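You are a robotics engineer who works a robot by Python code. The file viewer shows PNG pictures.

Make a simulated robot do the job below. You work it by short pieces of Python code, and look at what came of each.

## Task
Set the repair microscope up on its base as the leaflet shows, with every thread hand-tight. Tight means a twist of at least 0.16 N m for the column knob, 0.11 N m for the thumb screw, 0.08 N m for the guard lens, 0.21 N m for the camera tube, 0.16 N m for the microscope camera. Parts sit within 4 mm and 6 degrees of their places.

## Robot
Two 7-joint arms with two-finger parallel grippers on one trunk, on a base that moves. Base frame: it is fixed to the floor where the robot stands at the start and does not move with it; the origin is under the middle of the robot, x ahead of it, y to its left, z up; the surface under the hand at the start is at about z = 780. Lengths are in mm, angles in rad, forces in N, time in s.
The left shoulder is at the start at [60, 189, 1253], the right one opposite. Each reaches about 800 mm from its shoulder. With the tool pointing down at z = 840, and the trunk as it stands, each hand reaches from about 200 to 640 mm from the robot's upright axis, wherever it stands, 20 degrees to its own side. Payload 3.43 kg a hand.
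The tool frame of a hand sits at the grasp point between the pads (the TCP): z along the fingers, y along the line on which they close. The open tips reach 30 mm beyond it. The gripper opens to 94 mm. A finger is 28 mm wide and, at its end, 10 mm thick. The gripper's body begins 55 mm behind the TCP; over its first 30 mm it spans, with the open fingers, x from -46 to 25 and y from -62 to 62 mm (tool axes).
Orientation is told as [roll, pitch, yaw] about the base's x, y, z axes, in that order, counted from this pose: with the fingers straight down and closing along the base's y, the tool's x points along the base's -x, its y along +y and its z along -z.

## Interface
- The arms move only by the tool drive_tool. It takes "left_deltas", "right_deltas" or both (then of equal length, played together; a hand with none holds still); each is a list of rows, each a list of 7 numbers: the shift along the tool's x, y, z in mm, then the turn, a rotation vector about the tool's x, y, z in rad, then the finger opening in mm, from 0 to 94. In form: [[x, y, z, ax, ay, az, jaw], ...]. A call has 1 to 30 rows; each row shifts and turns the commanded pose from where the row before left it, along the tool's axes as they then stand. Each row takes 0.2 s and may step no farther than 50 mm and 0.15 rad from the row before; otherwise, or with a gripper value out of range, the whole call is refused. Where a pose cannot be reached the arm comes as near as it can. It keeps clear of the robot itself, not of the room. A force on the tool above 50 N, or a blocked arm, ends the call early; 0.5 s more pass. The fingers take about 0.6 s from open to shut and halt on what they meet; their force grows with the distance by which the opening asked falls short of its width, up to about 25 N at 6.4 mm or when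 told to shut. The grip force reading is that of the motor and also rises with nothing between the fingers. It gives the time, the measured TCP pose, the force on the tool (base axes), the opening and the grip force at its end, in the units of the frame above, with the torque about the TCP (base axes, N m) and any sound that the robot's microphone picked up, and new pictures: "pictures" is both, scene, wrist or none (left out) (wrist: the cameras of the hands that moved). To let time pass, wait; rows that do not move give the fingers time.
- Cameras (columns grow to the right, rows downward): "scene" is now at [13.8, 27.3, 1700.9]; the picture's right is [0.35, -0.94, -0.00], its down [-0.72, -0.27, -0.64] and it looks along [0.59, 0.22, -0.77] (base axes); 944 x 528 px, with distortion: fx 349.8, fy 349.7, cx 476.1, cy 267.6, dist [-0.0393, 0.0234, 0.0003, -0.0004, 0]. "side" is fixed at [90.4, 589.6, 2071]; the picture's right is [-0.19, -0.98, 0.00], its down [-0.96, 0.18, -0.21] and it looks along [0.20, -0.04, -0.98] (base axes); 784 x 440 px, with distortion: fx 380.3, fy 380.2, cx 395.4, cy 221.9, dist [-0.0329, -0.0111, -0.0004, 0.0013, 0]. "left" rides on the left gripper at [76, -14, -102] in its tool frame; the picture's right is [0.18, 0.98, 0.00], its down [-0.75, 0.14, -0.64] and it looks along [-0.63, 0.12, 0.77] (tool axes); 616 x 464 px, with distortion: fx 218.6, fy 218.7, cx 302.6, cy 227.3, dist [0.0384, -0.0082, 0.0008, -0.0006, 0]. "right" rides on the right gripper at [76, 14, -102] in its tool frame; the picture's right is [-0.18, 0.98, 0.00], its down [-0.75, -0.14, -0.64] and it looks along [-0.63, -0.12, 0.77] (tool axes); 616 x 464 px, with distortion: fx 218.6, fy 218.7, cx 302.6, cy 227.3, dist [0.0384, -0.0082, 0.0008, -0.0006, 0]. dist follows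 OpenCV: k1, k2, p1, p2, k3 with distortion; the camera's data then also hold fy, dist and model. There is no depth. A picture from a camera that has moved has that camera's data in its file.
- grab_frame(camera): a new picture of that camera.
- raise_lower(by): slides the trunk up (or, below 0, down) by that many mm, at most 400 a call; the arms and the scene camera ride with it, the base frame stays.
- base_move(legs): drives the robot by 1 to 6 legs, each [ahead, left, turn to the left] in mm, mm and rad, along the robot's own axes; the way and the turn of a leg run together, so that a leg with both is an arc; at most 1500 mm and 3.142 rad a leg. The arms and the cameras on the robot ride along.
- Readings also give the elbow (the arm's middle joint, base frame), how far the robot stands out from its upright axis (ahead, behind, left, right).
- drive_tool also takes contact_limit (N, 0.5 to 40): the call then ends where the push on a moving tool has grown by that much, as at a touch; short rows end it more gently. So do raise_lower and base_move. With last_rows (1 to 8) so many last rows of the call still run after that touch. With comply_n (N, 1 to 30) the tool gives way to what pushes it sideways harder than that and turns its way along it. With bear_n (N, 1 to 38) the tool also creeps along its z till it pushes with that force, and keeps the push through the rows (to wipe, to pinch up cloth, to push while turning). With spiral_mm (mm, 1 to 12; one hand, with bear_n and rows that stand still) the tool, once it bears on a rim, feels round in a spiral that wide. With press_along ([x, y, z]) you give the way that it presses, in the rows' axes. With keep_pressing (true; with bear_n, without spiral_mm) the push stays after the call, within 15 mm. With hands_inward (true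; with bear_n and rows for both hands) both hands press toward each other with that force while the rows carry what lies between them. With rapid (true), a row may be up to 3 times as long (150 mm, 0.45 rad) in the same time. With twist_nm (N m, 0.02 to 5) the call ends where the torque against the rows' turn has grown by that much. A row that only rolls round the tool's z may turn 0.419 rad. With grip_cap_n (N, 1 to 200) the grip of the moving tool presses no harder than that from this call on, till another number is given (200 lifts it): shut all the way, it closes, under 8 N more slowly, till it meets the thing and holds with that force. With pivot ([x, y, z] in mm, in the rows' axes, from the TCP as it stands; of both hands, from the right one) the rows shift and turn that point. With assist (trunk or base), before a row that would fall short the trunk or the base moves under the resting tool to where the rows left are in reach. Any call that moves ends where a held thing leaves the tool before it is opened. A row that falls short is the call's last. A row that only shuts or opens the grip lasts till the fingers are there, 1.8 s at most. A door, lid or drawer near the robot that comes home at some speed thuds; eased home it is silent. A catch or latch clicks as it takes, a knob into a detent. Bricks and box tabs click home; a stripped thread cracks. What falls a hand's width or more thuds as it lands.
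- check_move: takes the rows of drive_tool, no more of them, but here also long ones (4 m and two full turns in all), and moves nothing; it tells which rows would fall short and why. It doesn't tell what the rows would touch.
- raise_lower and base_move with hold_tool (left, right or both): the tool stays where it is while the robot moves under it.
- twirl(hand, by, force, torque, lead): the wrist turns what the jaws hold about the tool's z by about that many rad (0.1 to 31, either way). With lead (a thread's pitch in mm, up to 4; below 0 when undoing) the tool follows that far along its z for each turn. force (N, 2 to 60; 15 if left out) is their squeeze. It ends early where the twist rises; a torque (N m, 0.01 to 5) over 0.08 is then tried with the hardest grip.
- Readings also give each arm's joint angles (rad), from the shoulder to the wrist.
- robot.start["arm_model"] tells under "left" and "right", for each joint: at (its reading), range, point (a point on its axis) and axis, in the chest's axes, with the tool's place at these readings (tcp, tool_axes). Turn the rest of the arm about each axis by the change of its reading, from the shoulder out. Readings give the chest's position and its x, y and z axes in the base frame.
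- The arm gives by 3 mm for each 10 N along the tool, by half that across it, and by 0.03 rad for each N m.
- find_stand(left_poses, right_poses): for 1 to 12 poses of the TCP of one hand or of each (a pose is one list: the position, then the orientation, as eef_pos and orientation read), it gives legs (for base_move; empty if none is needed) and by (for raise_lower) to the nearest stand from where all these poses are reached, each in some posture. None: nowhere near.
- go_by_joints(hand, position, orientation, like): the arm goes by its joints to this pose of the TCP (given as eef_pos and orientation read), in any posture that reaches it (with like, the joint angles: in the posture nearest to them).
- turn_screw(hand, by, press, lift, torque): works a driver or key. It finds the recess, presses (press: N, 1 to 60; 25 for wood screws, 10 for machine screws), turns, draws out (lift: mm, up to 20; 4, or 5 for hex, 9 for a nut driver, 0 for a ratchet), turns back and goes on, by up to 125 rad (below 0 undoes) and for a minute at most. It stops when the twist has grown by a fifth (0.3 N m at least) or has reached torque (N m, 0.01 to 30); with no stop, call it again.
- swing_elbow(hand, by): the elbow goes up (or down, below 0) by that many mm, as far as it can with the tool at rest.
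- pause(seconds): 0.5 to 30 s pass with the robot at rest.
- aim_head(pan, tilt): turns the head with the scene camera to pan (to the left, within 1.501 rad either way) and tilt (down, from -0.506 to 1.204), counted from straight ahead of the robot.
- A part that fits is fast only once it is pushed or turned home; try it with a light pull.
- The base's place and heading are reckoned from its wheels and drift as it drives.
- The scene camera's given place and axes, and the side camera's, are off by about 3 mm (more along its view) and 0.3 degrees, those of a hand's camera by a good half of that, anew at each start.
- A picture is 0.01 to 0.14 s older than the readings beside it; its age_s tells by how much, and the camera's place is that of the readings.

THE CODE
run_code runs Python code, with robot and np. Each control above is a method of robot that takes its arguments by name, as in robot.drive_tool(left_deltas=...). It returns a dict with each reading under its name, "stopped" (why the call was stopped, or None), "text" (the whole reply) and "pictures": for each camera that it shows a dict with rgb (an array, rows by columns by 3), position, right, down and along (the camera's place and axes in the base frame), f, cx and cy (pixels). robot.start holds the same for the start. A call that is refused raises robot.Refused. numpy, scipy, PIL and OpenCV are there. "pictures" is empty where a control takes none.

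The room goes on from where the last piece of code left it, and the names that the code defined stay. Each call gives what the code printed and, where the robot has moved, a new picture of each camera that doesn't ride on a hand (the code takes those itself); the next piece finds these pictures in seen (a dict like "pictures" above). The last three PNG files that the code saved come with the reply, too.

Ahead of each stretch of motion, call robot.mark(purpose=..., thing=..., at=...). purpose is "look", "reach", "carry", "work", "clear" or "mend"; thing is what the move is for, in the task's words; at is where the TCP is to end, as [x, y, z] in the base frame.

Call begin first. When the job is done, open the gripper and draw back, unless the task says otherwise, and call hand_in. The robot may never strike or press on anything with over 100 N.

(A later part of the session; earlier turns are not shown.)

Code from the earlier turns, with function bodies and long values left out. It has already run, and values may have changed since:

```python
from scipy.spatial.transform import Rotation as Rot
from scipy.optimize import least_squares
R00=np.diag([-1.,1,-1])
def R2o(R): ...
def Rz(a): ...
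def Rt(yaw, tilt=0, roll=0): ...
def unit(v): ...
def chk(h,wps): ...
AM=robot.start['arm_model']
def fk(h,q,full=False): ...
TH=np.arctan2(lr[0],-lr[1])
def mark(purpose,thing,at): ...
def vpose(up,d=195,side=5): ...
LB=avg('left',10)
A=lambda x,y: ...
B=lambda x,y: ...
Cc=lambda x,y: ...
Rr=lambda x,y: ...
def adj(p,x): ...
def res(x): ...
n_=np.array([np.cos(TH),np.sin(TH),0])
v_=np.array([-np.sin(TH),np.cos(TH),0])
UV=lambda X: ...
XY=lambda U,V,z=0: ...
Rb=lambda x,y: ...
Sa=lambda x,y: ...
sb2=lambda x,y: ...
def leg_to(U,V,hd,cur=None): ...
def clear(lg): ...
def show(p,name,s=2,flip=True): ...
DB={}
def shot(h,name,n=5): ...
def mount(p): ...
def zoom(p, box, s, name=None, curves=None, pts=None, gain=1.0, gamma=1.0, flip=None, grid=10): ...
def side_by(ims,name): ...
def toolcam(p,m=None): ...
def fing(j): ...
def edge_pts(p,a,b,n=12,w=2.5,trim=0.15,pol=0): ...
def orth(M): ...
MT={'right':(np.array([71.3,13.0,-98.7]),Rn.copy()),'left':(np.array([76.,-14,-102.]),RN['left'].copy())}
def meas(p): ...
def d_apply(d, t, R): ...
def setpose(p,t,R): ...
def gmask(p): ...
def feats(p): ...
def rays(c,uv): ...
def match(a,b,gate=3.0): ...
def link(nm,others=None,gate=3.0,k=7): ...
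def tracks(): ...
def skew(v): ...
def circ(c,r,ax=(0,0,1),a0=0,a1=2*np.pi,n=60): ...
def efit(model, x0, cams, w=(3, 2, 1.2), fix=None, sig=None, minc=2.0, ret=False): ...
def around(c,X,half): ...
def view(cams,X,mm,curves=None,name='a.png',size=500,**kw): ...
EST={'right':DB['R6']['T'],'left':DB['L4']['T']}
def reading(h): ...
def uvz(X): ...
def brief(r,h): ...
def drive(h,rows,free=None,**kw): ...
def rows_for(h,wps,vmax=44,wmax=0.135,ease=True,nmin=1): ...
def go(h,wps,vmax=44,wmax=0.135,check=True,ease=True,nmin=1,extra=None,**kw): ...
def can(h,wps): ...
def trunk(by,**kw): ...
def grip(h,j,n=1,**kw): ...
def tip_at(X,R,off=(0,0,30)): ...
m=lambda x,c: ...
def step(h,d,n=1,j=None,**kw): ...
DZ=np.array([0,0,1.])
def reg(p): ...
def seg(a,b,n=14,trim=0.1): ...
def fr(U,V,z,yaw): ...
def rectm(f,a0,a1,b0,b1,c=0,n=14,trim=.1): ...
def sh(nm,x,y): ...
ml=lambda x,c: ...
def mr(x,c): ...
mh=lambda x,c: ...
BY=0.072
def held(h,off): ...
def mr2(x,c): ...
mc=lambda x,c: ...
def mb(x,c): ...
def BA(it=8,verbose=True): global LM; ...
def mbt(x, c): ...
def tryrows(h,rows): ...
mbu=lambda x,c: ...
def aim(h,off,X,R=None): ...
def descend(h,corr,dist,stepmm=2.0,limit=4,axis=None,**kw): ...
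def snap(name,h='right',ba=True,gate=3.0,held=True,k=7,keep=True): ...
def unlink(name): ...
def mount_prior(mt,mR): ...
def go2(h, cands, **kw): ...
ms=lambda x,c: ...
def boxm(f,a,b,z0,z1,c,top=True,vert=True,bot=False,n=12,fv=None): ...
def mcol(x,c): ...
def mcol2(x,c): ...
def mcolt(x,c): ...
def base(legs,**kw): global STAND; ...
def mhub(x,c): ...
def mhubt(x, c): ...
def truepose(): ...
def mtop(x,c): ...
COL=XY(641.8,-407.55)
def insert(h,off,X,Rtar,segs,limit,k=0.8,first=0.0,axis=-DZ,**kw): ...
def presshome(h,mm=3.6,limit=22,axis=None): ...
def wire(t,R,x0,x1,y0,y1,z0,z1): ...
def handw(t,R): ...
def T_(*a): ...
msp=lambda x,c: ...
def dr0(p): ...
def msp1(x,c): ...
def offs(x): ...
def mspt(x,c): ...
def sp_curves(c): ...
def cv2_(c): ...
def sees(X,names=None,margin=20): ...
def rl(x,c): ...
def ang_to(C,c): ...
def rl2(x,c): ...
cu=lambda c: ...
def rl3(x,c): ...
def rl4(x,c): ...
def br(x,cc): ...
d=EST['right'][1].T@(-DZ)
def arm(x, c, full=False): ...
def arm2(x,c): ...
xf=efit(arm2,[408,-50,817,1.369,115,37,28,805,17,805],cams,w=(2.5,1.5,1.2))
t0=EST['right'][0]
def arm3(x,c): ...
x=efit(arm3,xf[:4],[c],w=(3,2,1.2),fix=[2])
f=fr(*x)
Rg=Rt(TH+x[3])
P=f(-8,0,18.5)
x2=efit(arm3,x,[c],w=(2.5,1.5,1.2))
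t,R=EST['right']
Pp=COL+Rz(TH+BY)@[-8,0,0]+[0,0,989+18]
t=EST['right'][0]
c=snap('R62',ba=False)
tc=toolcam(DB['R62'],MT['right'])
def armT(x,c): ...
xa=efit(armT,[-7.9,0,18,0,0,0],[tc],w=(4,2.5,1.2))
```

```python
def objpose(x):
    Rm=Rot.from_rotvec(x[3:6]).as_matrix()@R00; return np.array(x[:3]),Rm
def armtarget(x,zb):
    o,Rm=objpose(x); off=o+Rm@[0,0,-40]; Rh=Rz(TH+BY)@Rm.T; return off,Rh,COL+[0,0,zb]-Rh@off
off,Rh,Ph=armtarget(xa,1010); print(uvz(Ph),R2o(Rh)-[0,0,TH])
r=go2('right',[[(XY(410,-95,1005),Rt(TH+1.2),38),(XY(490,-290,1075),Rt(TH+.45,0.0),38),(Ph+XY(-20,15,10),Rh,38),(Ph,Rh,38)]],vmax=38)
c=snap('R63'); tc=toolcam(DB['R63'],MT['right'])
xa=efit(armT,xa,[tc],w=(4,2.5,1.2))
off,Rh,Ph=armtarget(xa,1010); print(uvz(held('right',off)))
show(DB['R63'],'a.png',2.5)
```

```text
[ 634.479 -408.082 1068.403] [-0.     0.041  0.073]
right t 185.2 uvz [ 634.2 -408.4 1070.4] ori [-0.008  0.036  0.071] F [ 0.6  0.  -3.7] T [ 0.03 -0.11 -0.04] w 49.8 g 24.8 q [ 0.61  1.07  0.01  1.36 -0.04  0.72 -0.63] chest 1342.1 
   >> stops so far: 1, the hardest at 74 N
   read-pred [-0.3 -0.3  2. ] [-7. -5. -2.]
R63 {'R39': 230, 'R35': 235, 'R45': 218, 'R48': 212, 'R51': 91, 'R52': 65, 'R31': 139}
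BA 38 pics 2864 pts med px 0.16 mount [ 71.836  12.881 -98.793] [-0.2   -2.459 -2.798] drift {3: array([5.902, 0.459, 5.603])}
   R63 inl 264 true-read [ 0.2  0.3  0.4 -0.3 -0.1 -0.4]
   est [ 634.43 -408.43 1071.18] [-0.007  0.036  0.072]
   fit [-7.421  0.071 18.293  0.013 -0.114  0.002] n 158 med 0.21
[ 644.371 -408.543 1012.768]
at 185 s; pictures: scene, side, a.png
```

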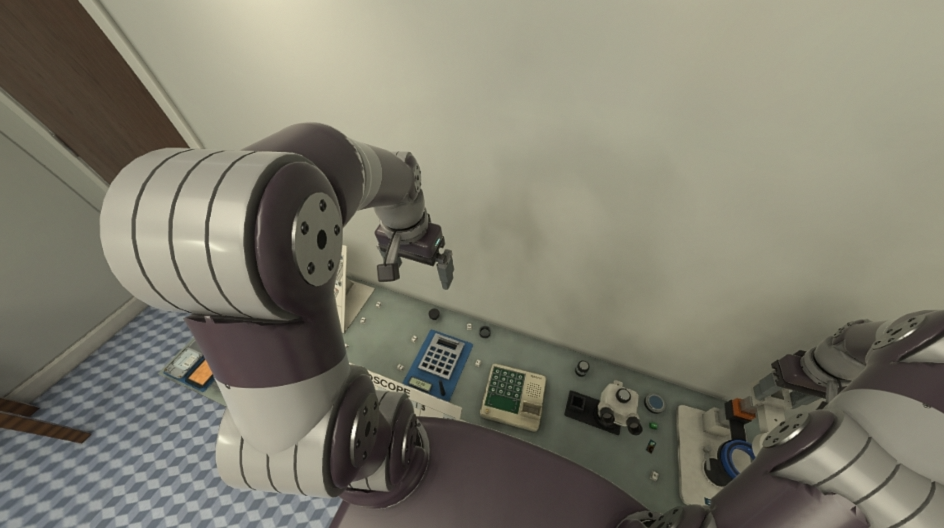

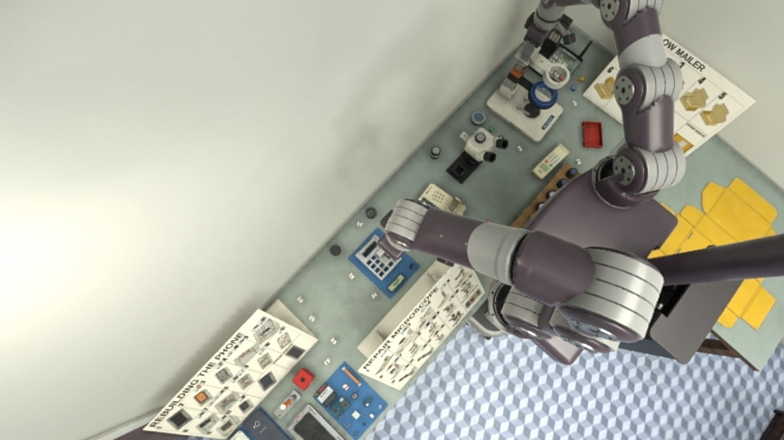

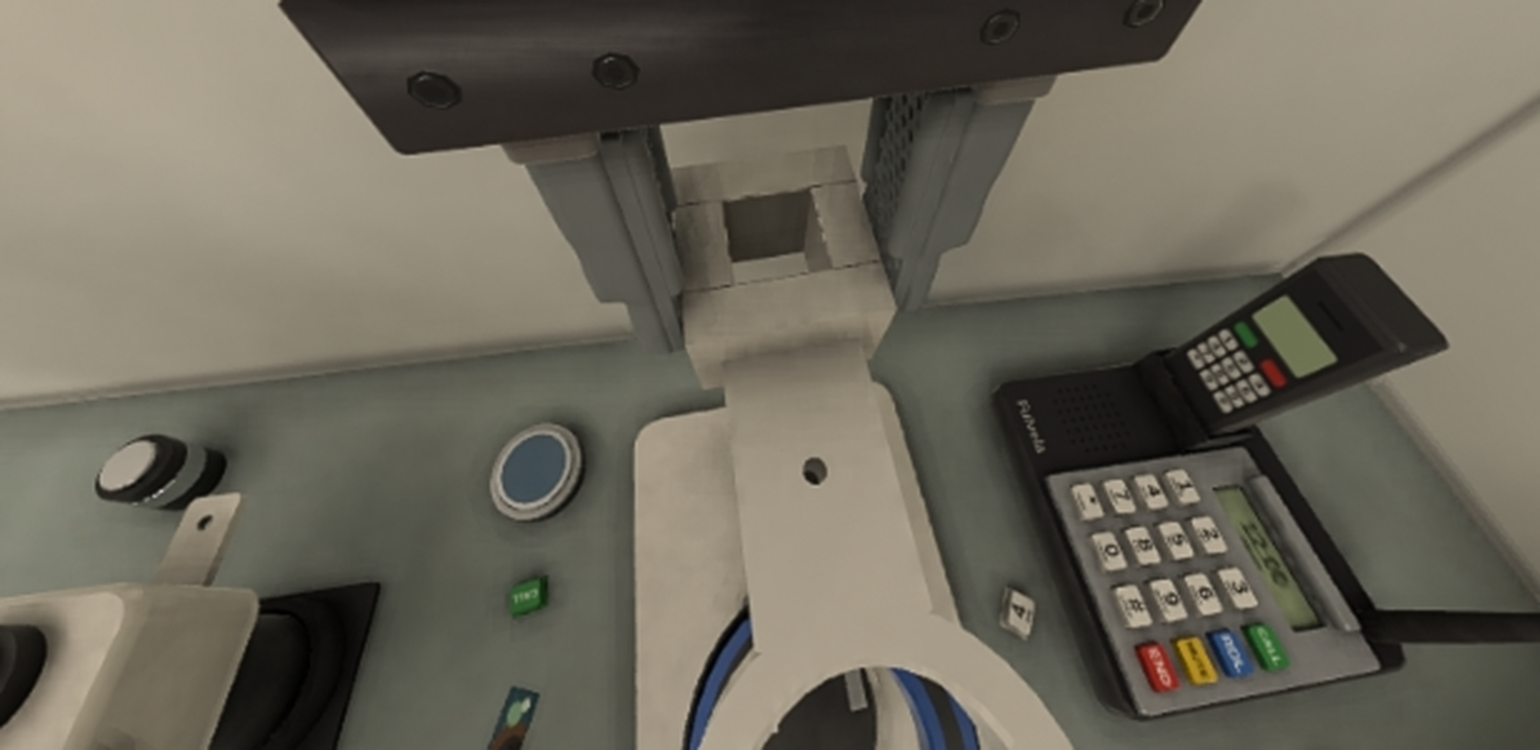

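```python
import time
T0=time.time()
p=shot('right','R64'); tc=toolcam(p,MT['right'])
x0=xa.copy(); x0[3]=0; x0[5]=0.001
xa=efit(armT,x0,[tc],w=(3,1.3),fix=[3]); print('fit time',time.time()-T0)
# predicted creep about the pads' middle
def creep(x,da,piv=(0,0,26)):
    y=x.copy(); y[4]+=da; y[:3]=np.array(piv)+Rot.from_rotvec([0,da,0]).as_matrix()@(x[:3]-np.array(piv)); return y
xp=creep(xa,-0.026)
off,Rh,Ph=armtarget(xp,996)
t,R=EST['right']; print(uvz(Ph-t))
r=go('right',[(Ph+[0,0,8],Rh,38),(Ph,Rh,38)],vmax=12,wmax=0.05,check=False)
p=shot('right','R65'); tc=toolcam(p,MT['right'])
xa2=efit(armT,xp,[tc],w=(2.5,1.2),fix=[3])
off,Rh,Ph=armtarget(xa2,996); print(uvz(held('right',off)), uvz(reading('right')[0]+reading('right')[1]@off), R2o(EST['right'][1])-R2o(Rh))
```

```text
fit [-7.434  0.005 18.267  0.    -0.114 -0.   ] n 158 med 0.25
fit time 3.454594135284424
[  2.748   0.546 -16.274]
right t 186.4 uvz [ 635.3 -406.8 1055.1] ori [-0.    0.14  0.07] F [-0.2 -1.  -3.5] T [ 0.02 -0.14  0.  ] w 49.8 g 24.6 q [ 0.58  1.18 -0.01  1.24 -0.11  0.86 -0.56] chest 1342.1 
   >> stops so far: 1, the hardest at 74 N
   read-pred [-1.8  1.1  0.2] [ 0.  0. -2.]
   fit [-7.68   0.025 18.476  0.    -0.107  0.   ] n 160 med 0.19
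[ 640.417 -407.319  995.611] [ 639.029 -406.485  995.755] [-0.     0.033 -0.001]
at 186 s; pictures: scene, side
```

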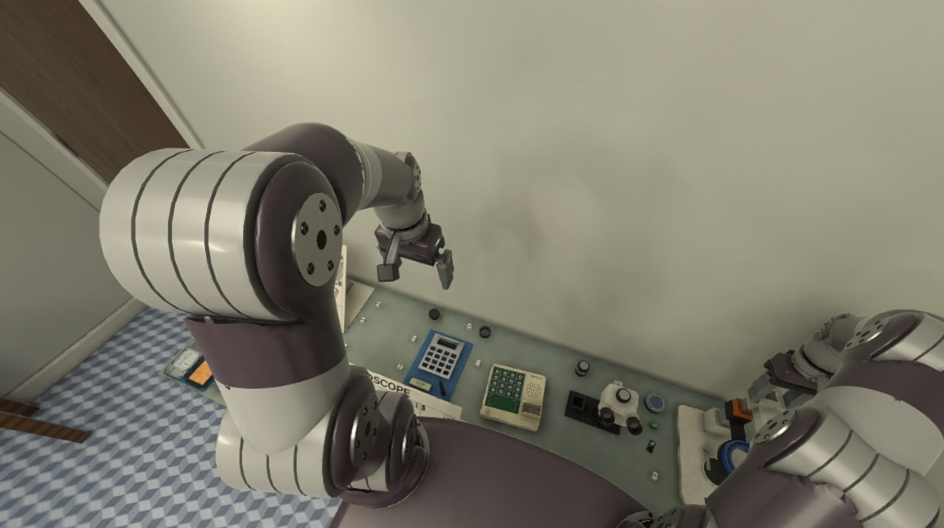

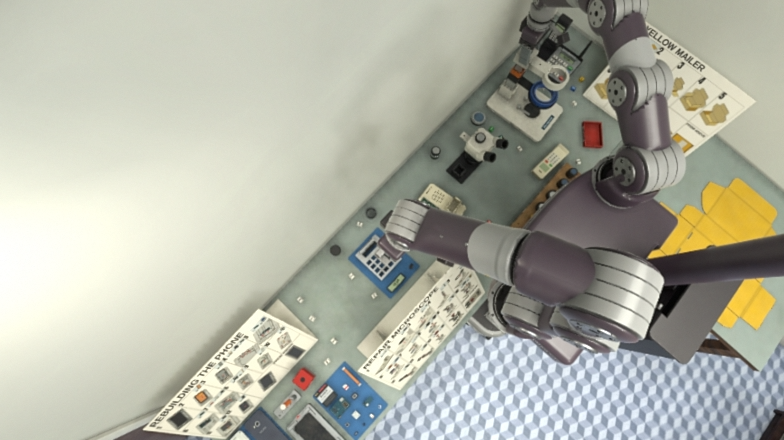

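```python
c=snap('R65',keep=False); tc=toolcam(DB['R65'],MT['right'])
xa=efit(armT,xa2,[tc],w=(2,1.2),fix=[3])
off,Rh,Ph=armtarget(xa,996); print(uvz(held('right',off)))
zoom(tc,(170,0,400,260),4,'a.png',curves=armT(xa,tc))
```

```text
R65 {'R48': 226, 'R39': 244, 'R63': 257, 'R35': 227, 'R45': 220, 'R31': 133, 'R16': 45}
BA 39 pics 2923 pts med px 0.16 mount [ 71.869  12.898 -98.842] [-0.121 -2.468 -2.774] drift {3: array([5.99 , 0.532, 5.636])}
   R65 inl 313 true-read [ 0.8 -0.1  0.6  0.9 -0.7 -0. ]
   est [ 636.83 -406.71 1054.72] [0.    0.139 0.07 ]
   fit [-7.665  0.037 18.455  0.    -0.106  0.   ] n 158 med 0.19
[ 640.557 -406.39   995.405]
at 186 s; pictures: a.png
```

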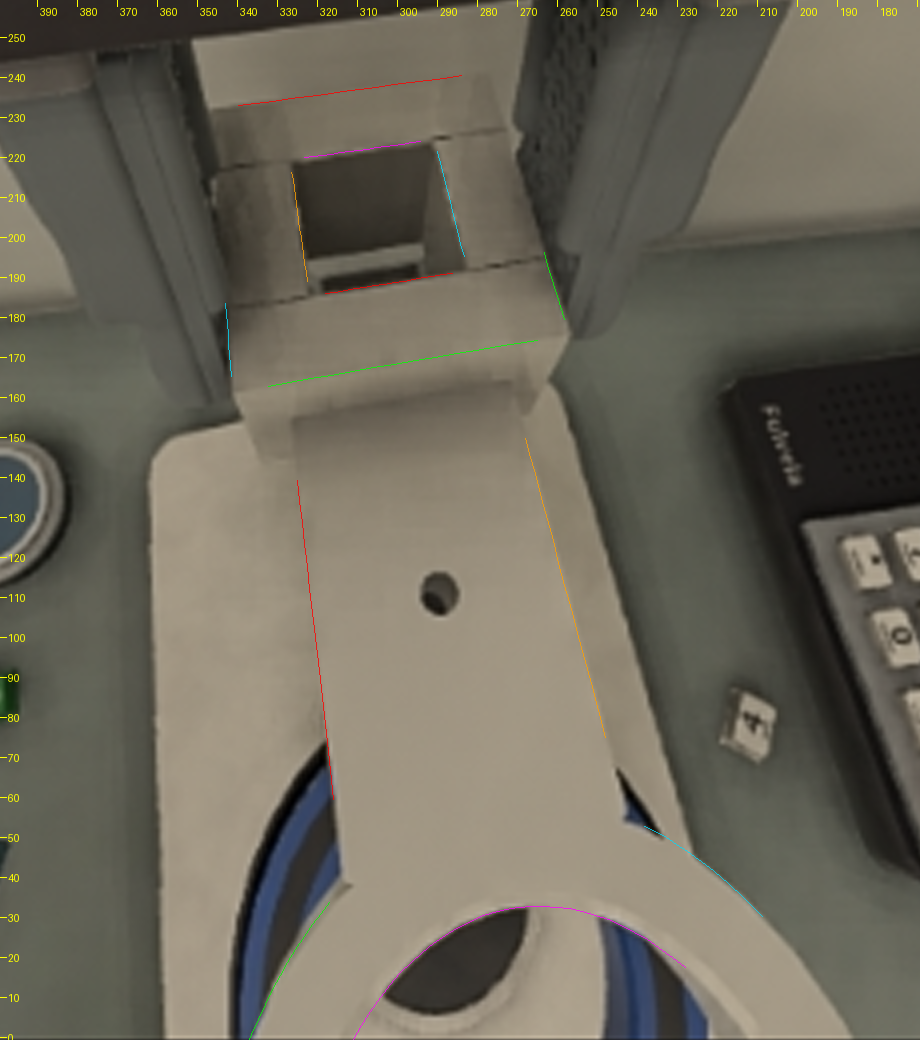

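```python
xa=np.array([-7.5,0.02,18.3,0,-0.112,0]); off,Rh,Ph=armtarget(xa,996); print(uvz(held('right',off)))
COL2=XY(642.1,-407.45,0)
r=insert('right',off,COL2,Rh,[(1,0.5),(6,1.6),(4,2.5)],9,k=0.85,first=0.5)
print(uvz(held('right',off)))
```

```text
[ 640.64  -406.4    995.574]
   corr [ 1.46 -1.05  0.  ] [ 0.017 -0.021  0.002]
right t 189.7 uvz [ 635.7 -408.9 1033.2] ori [0.003 0.115 0.071] F [ 1.6 -1.5 -3. ] T [-0.05 -0.24  0.02] w 49.9 g 24.7 q [ 0.59  1.2   0.    1.23 -0.09  0.8  -0.57] chest 1342.6 
   >> stops so far: 1, the hardest at 74 N
   read-pred [-0.8 -1.2 -0.8] [ 3.  3. -1.]
[ 641.638 -407.563  974.771]
at 190 s; pictures: scene, side
```

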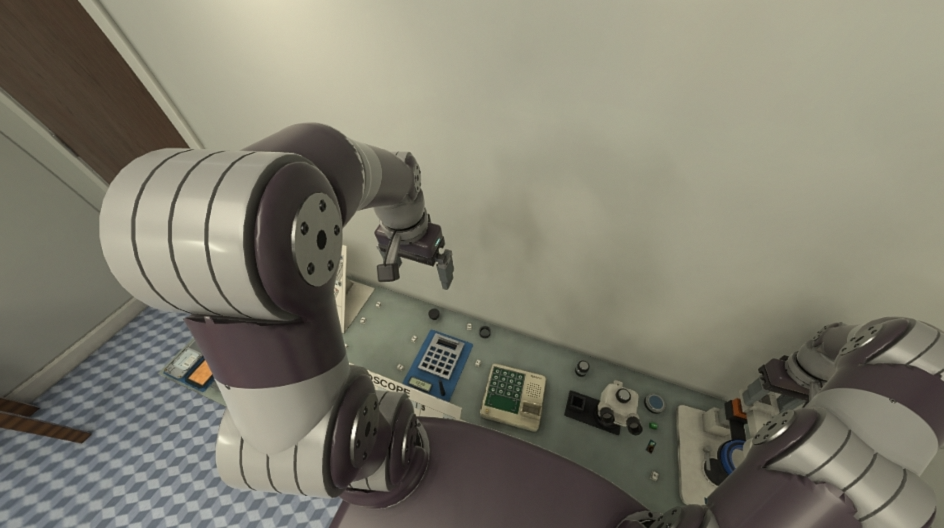

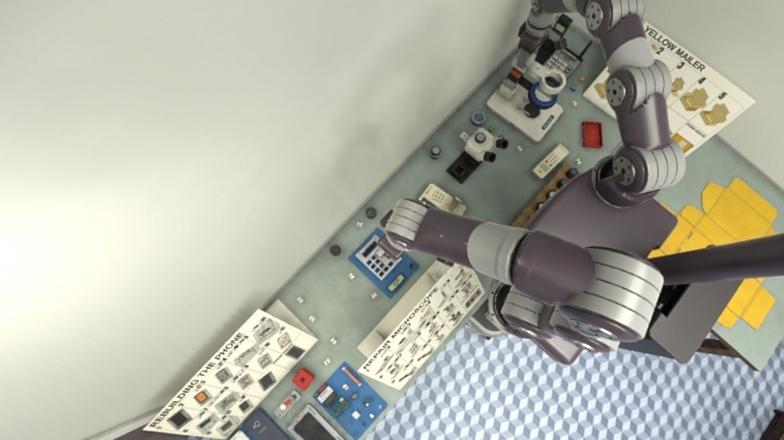

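```python
j=38; R=EST['right'][1]; dn=R.T@(-DZ)
rows=[[*(R.T@(XY(0.25,-0.25,0)-3*DZ)),0,0,0,j]]+[[*(dn*4.5),0,0,0,j]]*4+[[*(dn*1.8),0,0,0,j]]*6+[[0,0,0,0,0,0,j]]*2
r=drive('right',rows,contact_limit=20)
c=snap('R66',keep=False); tc=toolcam(DB['R66'],MT['right'])
xa=efit(armT,xa,[tc],w=(2,1.2),fix=[3]); o,Rm=objpose(xa); print(uvz(held('right',o)),Rot.from_matrix(Rz(TH+BY).T@EST['right'][1]@Rm).as_rotvec())
show(DB['R66'],'a.png',2.5)
```

```text
right t 192.4 uvz [ 635.8 -407.9 1007.6] ori [0.001 0.118 0.068] F [-0.4 -0.5  9.1] T [-0.11 -0.12  0.02] w 49.7 g 25.2 q [ 0.59  1.28  0.01  1.16 -0.1   0.78 -0.57] chest 1342.6 
   >> stops so far: 1, the hardest at 74 N
R66 {'R31': 210, 'R48': 204, 'R39': 227, 'R35': 202, 'R63': 213, 'R16': 42, 'R45': 157}
BA 39 pics 2885 pts med px 0.16 mount [ 71.848  12.895 -98.835] [-0.129 -2.404 -2.777] drift {3: array([6.024, 0.535, 5.909])}
   R66 inl 286 true-read [ 0.9  0.1  0.3 -0.  -1.2 -1.9]
   est [ 636.53 -407.69 1007.82] [0.001 0.117 0.071]
   fit [-7.269  0.063 18.248  0.    -0.134  0.   ] n 161 med 0.17
[ 641.606 -407.243  988.853] [ 0.001 -0.017 -0.001]
at 192 s; pictures: scene, side, a.png
```

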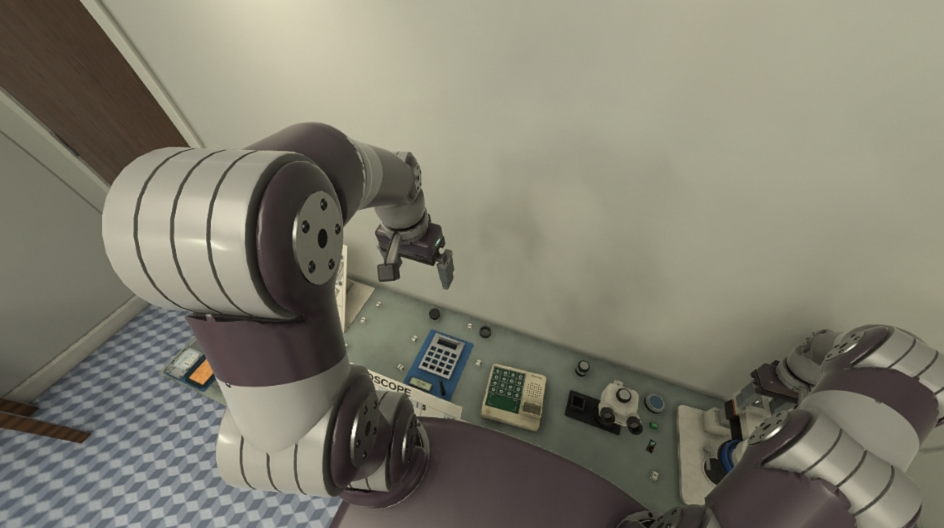

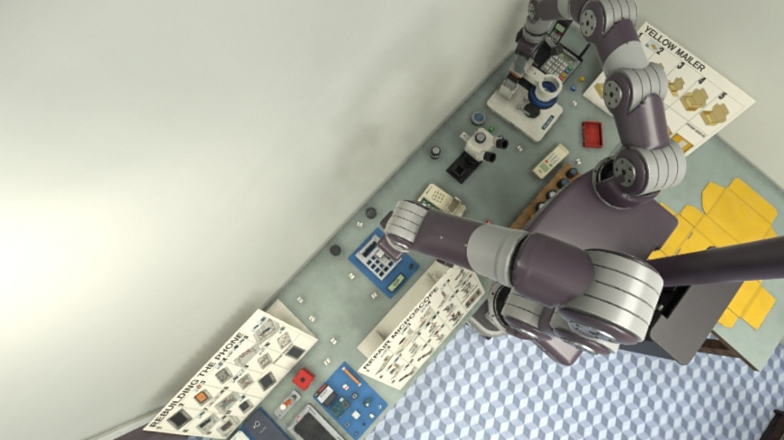

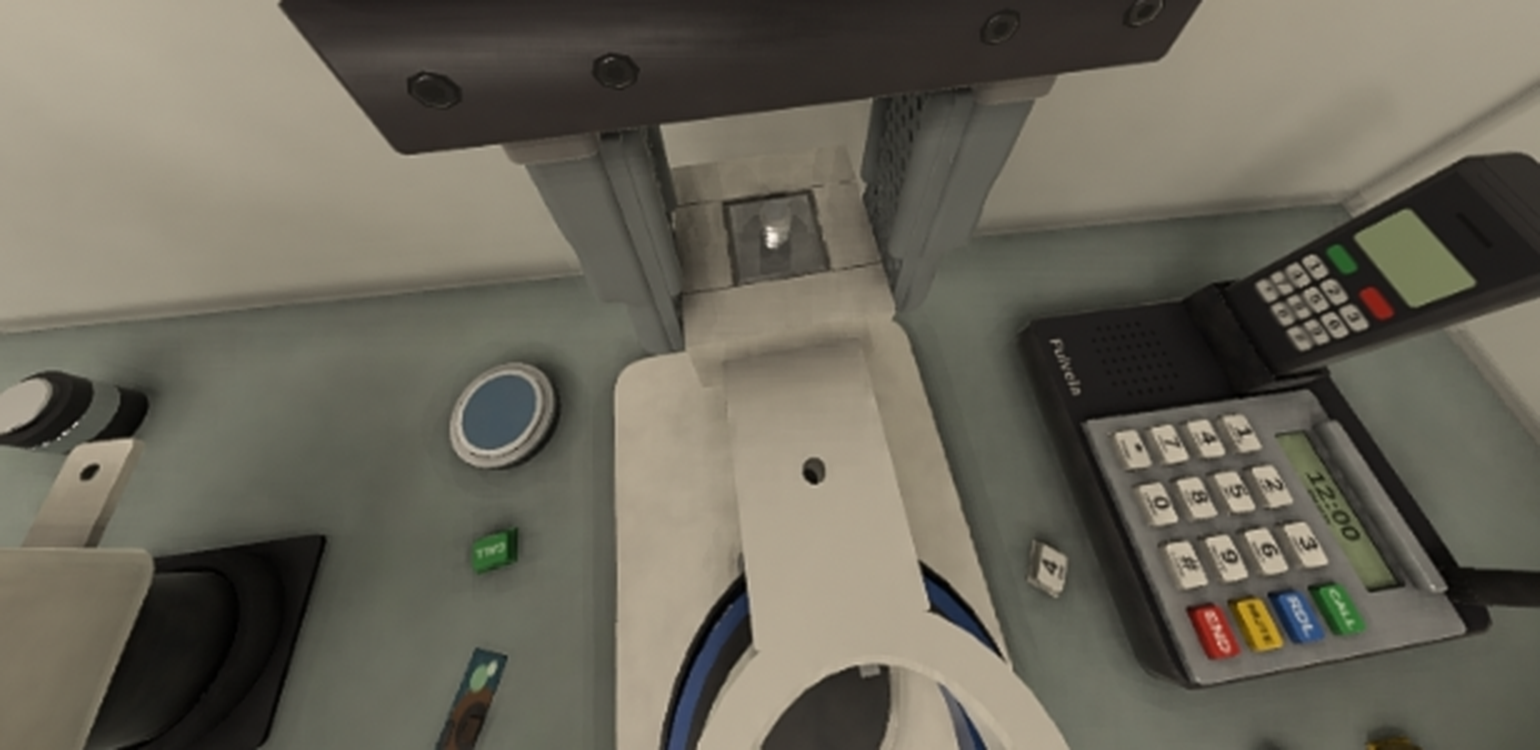

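```python
X=XY(275,-175,815); s=sees(X,margin=5); print(s)
view([DB[q[1]]['c'] for q in s[:4]],X,75,size=470,gamma=.6)
view([DB[q[1]]['c'] for q in s[4:8]],X,75,size=470,gamma=.6,name='b.png')
zoom(LB,(280,175,390,260),12,'c.png',grid=0)
```

```text
[(191, 'R19', 100, 192), (191, 'R20', 105, 192), (206, 'R18', 125, 174), (218, 'R28', 58, 201), (230, 'R27', 78, 183), (241, 'R17', 145, 115), (373, 'R0', 397, 80), (561, 'L3', 168, 21)]
at 192 s; pictures: a.png, b.png, c.png
```

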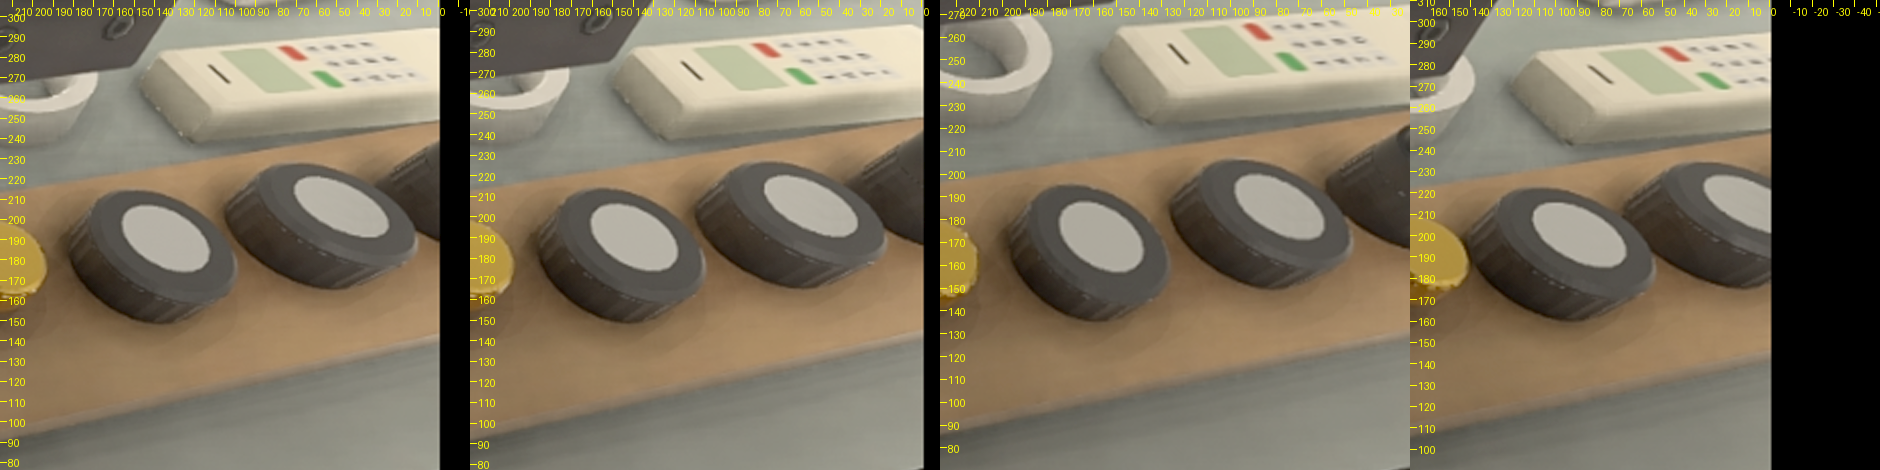

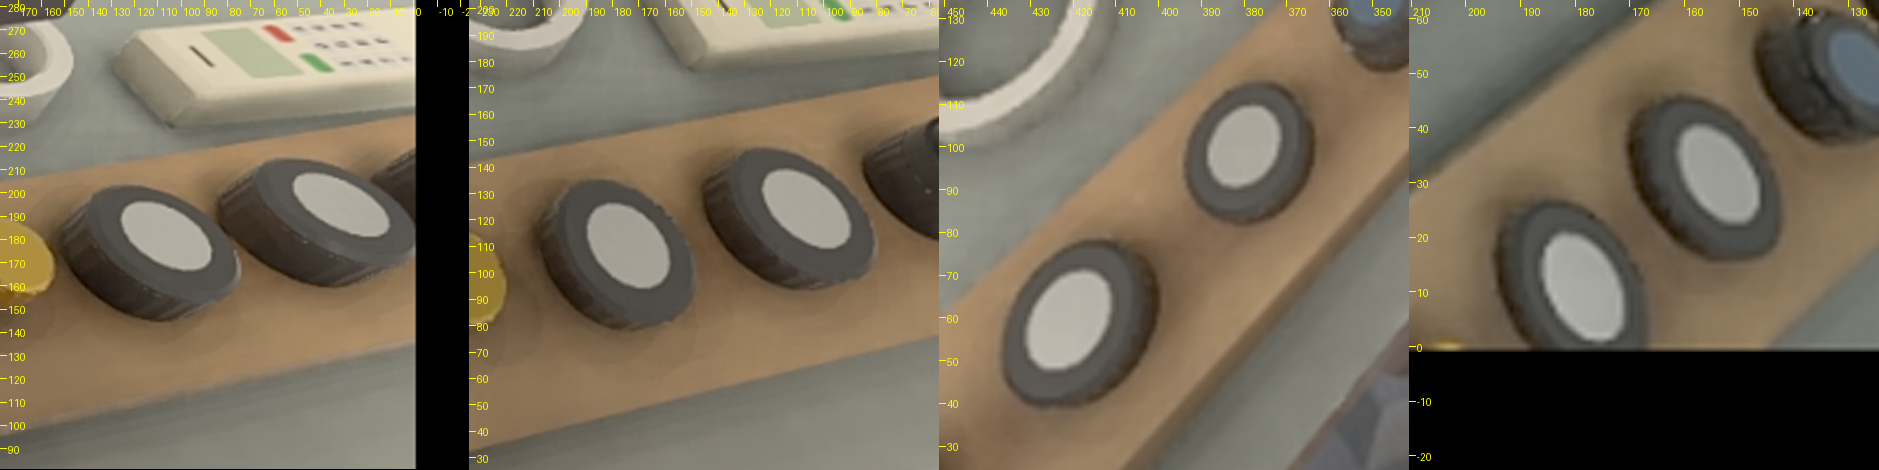

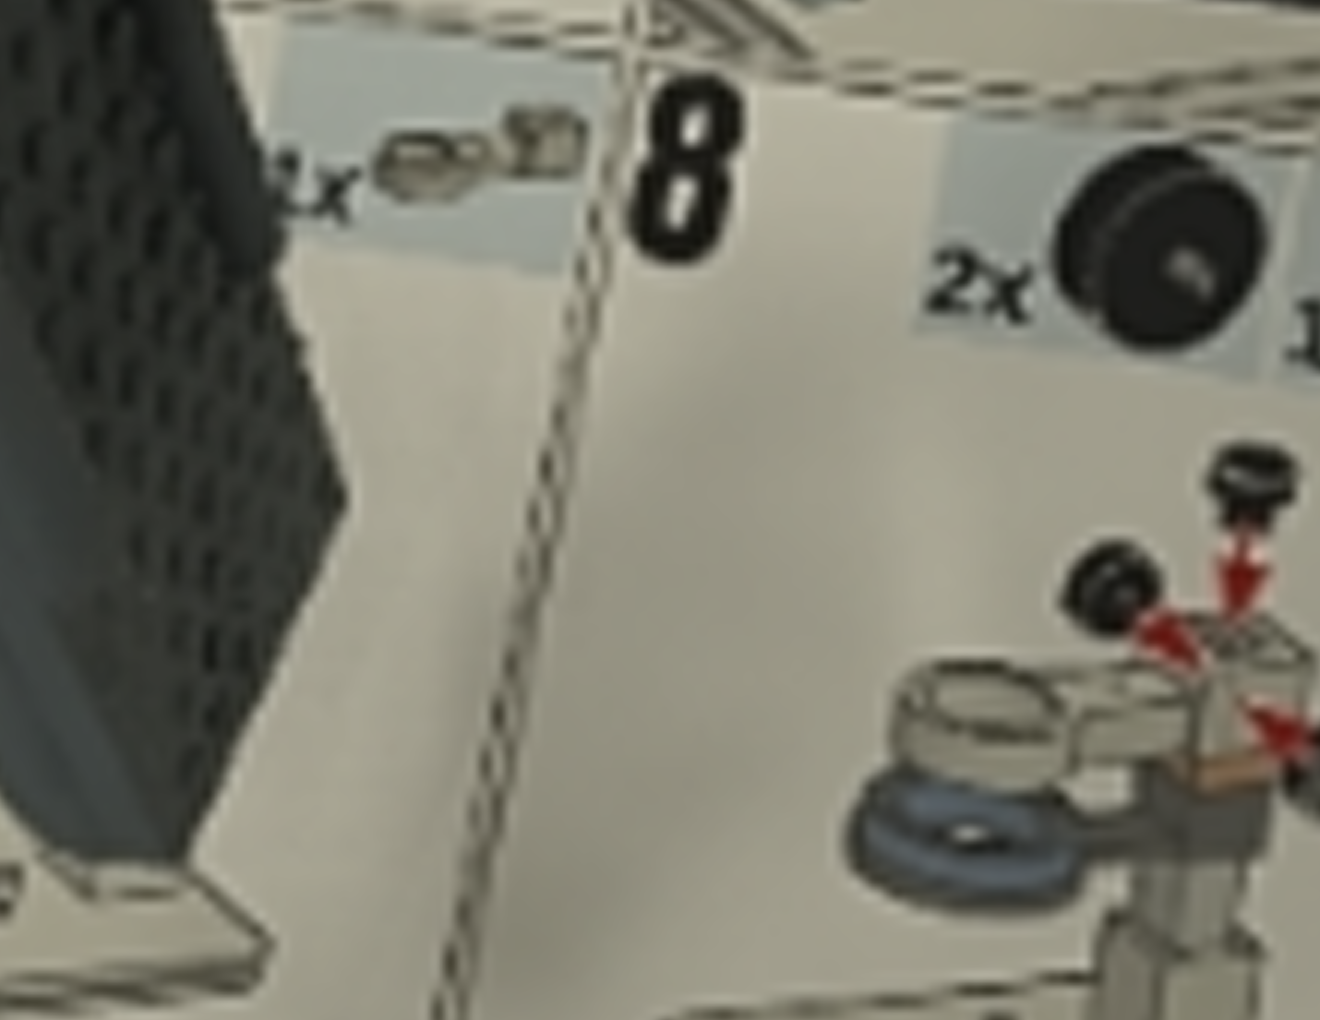

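```python
def knob(x,c):
    cu=[]
    for i in (0,1):
        C=XY(x[2*i],x[2*i+1],x[4]); a=ang_to(C,c)
        cu+=[circ(C,x[5],n=40),circ(C-[0,0,x[8]],x[6],a0=a+np.pi-1.0,a1=a+np.pi+1.0,n=24),circ(C-[0,0,x[7]],x[6],a0=a-.9,a1=a+.9,n=24)]
    return cu
cams=[DB[n]['c'] for n in ['R19','R18','R17','R27','R0']]
xk=efit(knob,[275.1,-146.1,275.7,-204.1,823,12,22,18,1],cams,w=(3,2,1.2))
view(cams[:3],X,62,lambda c:knob(xk,c),size=620,gamma=.6)
zoom(LB,(235,170,315,260),11,'c.png',grid=0,gamma=.7)
```

```text
fit [ 274.942 -146.096  275.395 -204.292  823.001   11.002   18.765   18.36     1.625] n 840 med 0.15
at 192 s; pictures: a.png, c.png
```

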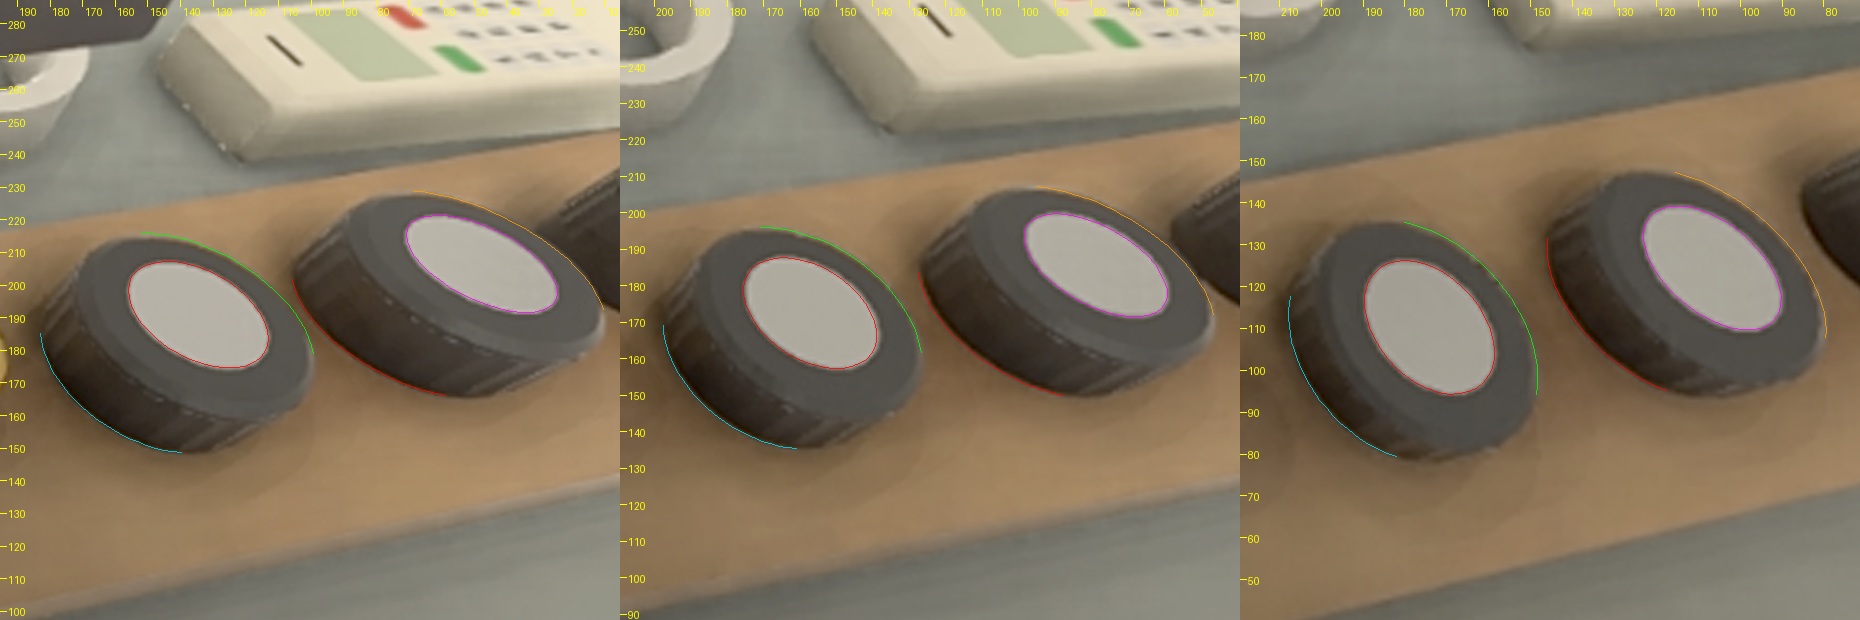

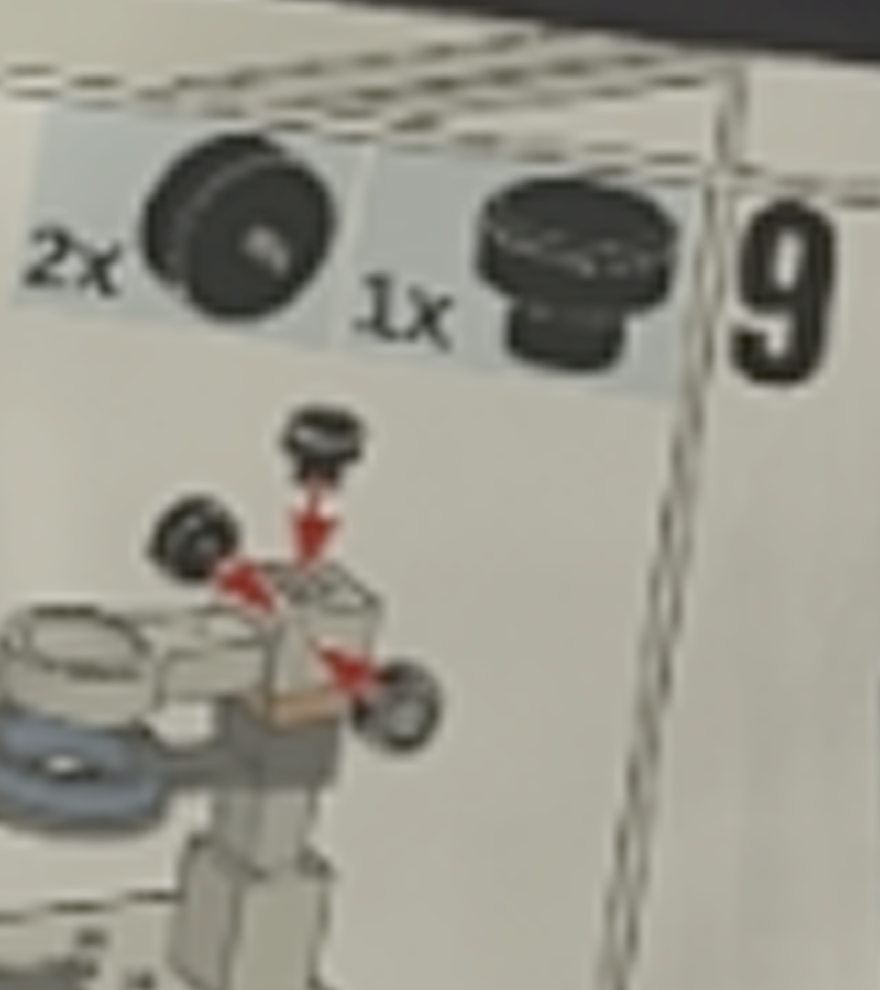

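```python
u1=Rz(TH+BY)@[1,0,0]; v1=Rz(TH+BY)@[0,1,0]
def knobpose(C,a,w,phi,s=1,d=16.0,w0=0.0):
    a=unit(a); w=unit(w-a*np.dot(w,a)); z=np.cos(phi)*a+np.sin(phi)*w; x=s*(-np.sin(phi)*a+np.cos(phi)*w); R=np.c_[x,np.cross(z,x),z]
    return C+a*d+w*w0-R@[-14*s,0,33.5],R
K1=XY(274.94,-146.1,823); K2=XY(275.4,-204.3,823)
BLK=XY(641.7,-407.4,968.9)
def standof(U,V,z,dh=0.012): p=XY(U,V); return (p[0],p[1],TH+dh,z)
rg=np.array(AM['right']['range'])
def marg(q): return np.minimum(q-rg[:,0],rg[:,1]-q)
def ik2(p,R,stand,q0):
    B=Rz(stand[2]); pc=B.T@(np.array(p)-np.array([stand[0],stand[1],stand[3]])); Rc=B.T@R
    def f(q):
        a,A=fk('right',q); return np.r_[a-pc,200*Rot.from_matrix(A.T@Rc).as_rotvec(),0.02/(marg(q)+0.02)]
    s=least_squares(f,np.clip(q0,rg[:,0]+.05,rg[:,1]-.05),bounds=(rg[:,0]+.005,rg[:,1]-.005),max_nfev=60); return s.x,np.linalg.norm(s.fun[:6])
np.set_printoptions(precision=2,suppress=True,linewidth=200)
st=standof(165,64,1340)
print('pick')
for K in (K1,K2):
  for phi in (0.7,0.9):
    for wn,w in (('back',-n_),('right',-v_),('left',v_)):
        p,R=knobpose(K,-DZ,w,phi); 
        for q0 in ([0,1,1,1.3,0,.6,0],[0,1,1,1.3,1.5,.6,0],[0,1,1,1.3,-1.5,.6,0]):
            q,e=ik2(p,R,st,q0)
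            if e<1: print(int(UV(K)[1]),phi,wn,q,round(marg(q).min(),2)); break
        else: print(int(UV(K)[1]),phi,wn,'no')
```

```text
pick
-146 0.7 back [ 0.13  1.34  0.82  1.39 -0.25  0.3   0.15] 0.66
-146 0.7 right [-1.18  1.24  1.16  1.25 -1.02  0.29  0.7 ] 0.5
-146 0.7 left [ 1.29  1.31  0.91  1.37  0.68  0.29 -0.44] 0.67
-146 0.9 back [ 0.11  1.51  0.64  1.28 -0.13  0.61  0.05] 0.35
-146 0.9 right [-1.26  1.45  0.88  1.26 -0.52  0.49  0.28] 0.47
-146 0.9 left [ 1.34  1.49  0.7   1.3   0.36  0.56 -0.15] 0.4
-204 0.7 back [ 0.41  1.33  0.8   1.37 -0.71  0.39  0.36] 0.57
-204 0.7 right [-0.89  1.41  1.02  1.44 -1.89  0.43  1.38] 0.53
-204 0.7 left [ 1.37  1.33  0.77  1.33  0.35  0.42 -0.15] 0.54
-204 0.9 back [ 0.35  1.51  0.62  1.26 -0.43  0.67  0.13] 0.29
-204 0.9 right [-1.09  1.49  0.95  1.3  -1.    0.43  0.65] 0.53
-204 0.9 left [ 1.39  1.57  0.46  1.32  0.23  0.69 -0.06] 0.27
at 192 s; pictures: none, as the robot has not moved
```

```python
for side,a in (('R',v1),('L',-v1)):
  for st,sn in ((standof(165,64,1340),'rear1340'),(standof(165,64,1260),'rear1260'),(standof(250,64,1300),'fwd1300')):
    if side=='L' and sn!='rear1340': continue
    for phi in (0.7,0.9,1.05):
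      for psi in (0.3,0.6,0.9,1.3):
        w=np.cos(psi)*u1-np.sin(psi)*DZ
        p,R=knobpose(BLK-a*(25+18+12),a,w,phi); out=''
        for q0 in ([.6,1,.4,1.2,-1,.7,0],[.6,1,.4,1.2,1,.7,0],[.6,1,.4,1.2,2,-1.2,0],[.6,1,.4,1.2,-2,-1.2,0]):
            q,e=ik2(p,R,st,q0)
            if e<1 and str(np.round(q[4:6],1)) not in out: out+=f' {q} m{marg(q).min():.2f} {np.round(q[4:6],1)}'
        if out: print(side,sn,phi,psi,out)
```

```text
R rear1340 1.05 0.6  [ 1.07  1.96 -0.15  0.36 -2.08 -1.41 -0.28] m0.31 [-2.1 -1.4]
R rear1340 1.05 0.9  [ 1.    1.86 -0.13  0.38 -2.33 -1.37  0.01] m0.32 [-2.3 -1.4]
R rear1260 1.05 0.3  [ 1.11  1.58  0.17  0.61 -1.85 -1.48 -0.65] m0.52 [-1.9 -1.5]
R rear1260 1.05 0.6  [ 1.07  1.41  0.21  0.7  -2.06 -1.34 -0.41] m0.66 [-2.1 -1.3]
R rear1260 1.05 0.9  [ 1.    1.38  0.16  0.67 -2.31 -1.3  -0.07] m0.55 [-2.3 -1.3]
R fwd1300 0.9 0.3  [ 1.24  1.98 -0.14  0.38 -2.02 -1.74 -0.56] m0.26 [-2.  -1.7]
R fwd1300 0.9 0.6  [ 1.2   1.64  0.09  0.6  -2.2  -1.55 -0.46] m0.45 [-2.2 -1.6]
R fwd1300 0.9 0.9  [ 1.14  1.54  0.11  0.62 -2.39 -1.48 -0.19] m0.47 [-2.4 -1.5]
R fwd1300 0.9 1.3  [ 1.03  1.69 -0.06  0.45 -2.65 -1.61  0.27] m0.21 [-2.7 -1.6]
R fwd1300 1.05 0.3  [ 1.27  1.57  0.28  0.66 -1.96 -1.53 -0.81] m0.48 [-2.  -1.5]
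R fwd1300 1.05 0.6  [ 1.22  1.37  0.32  0.82 -2.12 -1.33 -0.62] m0.67 [-2.1 -1.3]
R fwd1300 1.05 0.9  [ 1.14  1.26  0.34  0.83 -2.33 -1.22 -0.31] m0.53 [-2.3 -1.2]
R fwd1300 1.05 1.3  [ 1.02  1.41 -0.02  0.93 -2.66 -1.23  0.16] m0.20 [-2.7 -1.2] [ 1.02  1.34  0.15  0.81 -2.66 -1.25  0.17] m0.20 [-2.7 -1.3]
L rear1340 0.7 0.3  [ 0.25  1.27  0.78  1.24  0.57 -1.5   1.42] m0.50 [ 0.6 -1.5] [ 0.25  1.07  1.29  0.75  0.59 -1.35  1.32] m0.37 [ 0.6 -1.4]
L rear1340 0.7 0.6  [ 0.23  1.2   0.65  1.43  0.65 -1.31  1.18] m0.70 [ 0.6 -1.3] [ 0.23  1.01  1.03  1.12  0.67 -1.22  1.1 ] m0.62 [ 0.7 -1.2]
L rear1340 0.7 0.9  [ 0.2   1.11  0.62  1.46  0.81 -1.07  0.84] m0.94 [ 0.8 -1.1] [ 0.2   0.91  1.03  1.12  0.86 -0.99  0.74] m0.63 [ 0.9 -1. ]
L rear1340 0.7 1.3  [ 0.17  0.75  1.5   0.42 -1.59  0.79  2.86] m0.14 [-1.6  0.8] [ 0.17  1.06  0.6   1.34  1.23 -0.85  0.18] m1.06 [ 1.2 -0.8]
L rear1340 0.9 0.3  [ 0.41  1.19  0.87  1.28  0.22 -1.53  1.42] m0.48 [ 0.2 -1.5]
L rear1340 0.9 0.6  [ 0.37  1.1   0.71  1.51  0.31 -1.28  1.23] m0.72 [ 0.3 -1.3] [ 0.37  0.96  0.99  1.3   0.32 -1.21  1.2 ] m0.67 [ 0.3 -1.2]
L rear1340 0.9 0.9  [ 0.32  1.    0.65  1.56  0.5  -0.97  0.95] m1.00 [ 0.5 -1. ] [ 0.32  0.85  0.94  1.34  0.53 -0.9   0.89] m0.72 [ 0.5 -0.9]
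L rear1340 0.9 1.3  [ 0.26  0.6   1.46  0.62 -1.6   0.55  2.81] m0.19 [-1.6  0.6] [ 0.26  0.95  0.6   1.43  1.1  -0.63  0.2 ] m1.06 [ 1.1 -0.6]
L rear1340 1.05 0.3  [ 0.55  1.14  0.93  1.26 -0.07 -1.51  1.4 ] m0.50 [-0.1 -1.5]
L rear1340 1.05 0.6  [ 0.5   1.05  0.73  1.55  0.05 -1.24  1.25] m0.76 [ 0.  -1.2] [ 0.5   1.07  0.69  1.58  0.05 -1.25  1.25] m0.75 [ 0.  -1.3]
L rear1340 1.05 0.9  [ 0.43  0.93  0.67  1.6   0.25 -0.87  1.03] m0.97 [ 0.2 -0.9] [ 0.43  0.69  1.12  1.24  0.28 -0.74  0.98] m0.54 [ 0.3 -0.7]
L rear1340 1.05 1.3  [ 0.34  0.71  0.96  1.18  1.19 -0.41 -0.  ] m0.70 [ 1.2 -0.4] [ 0.34  0.88  0.6   1.46  1.   -0.46  0.21] m1.06 [ 1.  -0.5]
at 192 s; pictures: none, as the robot has not moved
```

```python
np.set_printoptions(precision=3,suppress=True,linewidth=200)
def slerpR(A,B,s): return A@Rot.from_rotvec(s*Rot.from_matrix(A.T@B).as_rotvec()).as_matrix()
t0,R0_=EST['right']
PHL=0.7
for wn,w in (('left',v_),('left-back',unit(v_-0.3*n_))):
    Pk,Rk=knobpose(K1,-DZ,w,PHL,w0=1.5)
    pre=[(t0+XY(-10,0,50),Rt(TH+BY,-.05)),(XY(480,-330,1040),slerpR(Rt(TH),Rk,0.35)),(Pk+XY(20,-30,70),Rk),(Pk,Rk)]
    print(wn,uvz(Pk),end=' '); can('right',pre)
    for psi in (0.9,1.1,1.3):
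        Pi,Ri=knobpose(BLK+v1*(25+18+40),-v1,np.cos(psi)*u1-np.sin(psi)*DZ,PHL,w0=1.5)
        post=[(Pk+[0,0,50],Rk),(XY(420,-250,1020),slerpR(Rk,Ri,0.5)),(Pi+XY(-20,0,20),Ri),(Pi,Ri),(Pi-v1*42,Ri)]
        print('  ',psi,uvz(Pi),end=' '); can('right',pre+post)
```

```text
left [ 274.94  -155.474  841.641] every row is in reach
   0.9 [ 628.577 -306.441  976.243] right hand would fall short: row 7, 8, 9 (row 7: joint 3, 5 at its end (1 is at the shoulder); short by 179.0 mm and 0.768 rad; another posture of the arm reaches the last pose; with assist the robot looks for a place from which the rows are in reach)
   1.1 [ 630.147 -306.328  977.254] right hand would fall short: row 7, 8, 9 (row 7: joint 3, 5 at its end (1 is at the shoulder); short by 189.0 mm and 0.768 rad; another posture of the arm reaches the last pose; with assist the robot looks for a place from which the rows are in reach)
   1.3 [ 631.887 -306.202  977.932] right hand would fall short: row 7, 8, 9 (row 7: joint 3, 5 at its end (1 is at the shoulder); short by 197.0 mm and 0.785 rad; another posture of the arm reaches the last pose; with assist the robot looks for a place from which the rows are in reach)
left-back [ 277.633 -155.078  841.641] every row is in reach
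   0.9 [ 628.577 -306.441  976.243] right hand would fall short: row 7, 8, 9 (row 7: joint 3, 5 at its end (1 is at the shoulder); short by 176.0 mm and 0.785 rad; another posture of the arm reaches the last pose; with assist the robot looks for a place from which the rows are in reach)
   1.1 [ 630.147 -306.328  977.254] right hand would fall short: row 7, 8, 9 (row 7: joint 3, 5 at its end (1 is at the shoulder); short by 187.0 mm and 0.803 rad; another posture of the arm reaches the last pose; with assist the robot looks for a place from which the rows are in reach)
   1.3 [ 631.887 -306.202  977.932] every row is in reach
at 192 s; pictures: scene, side
```

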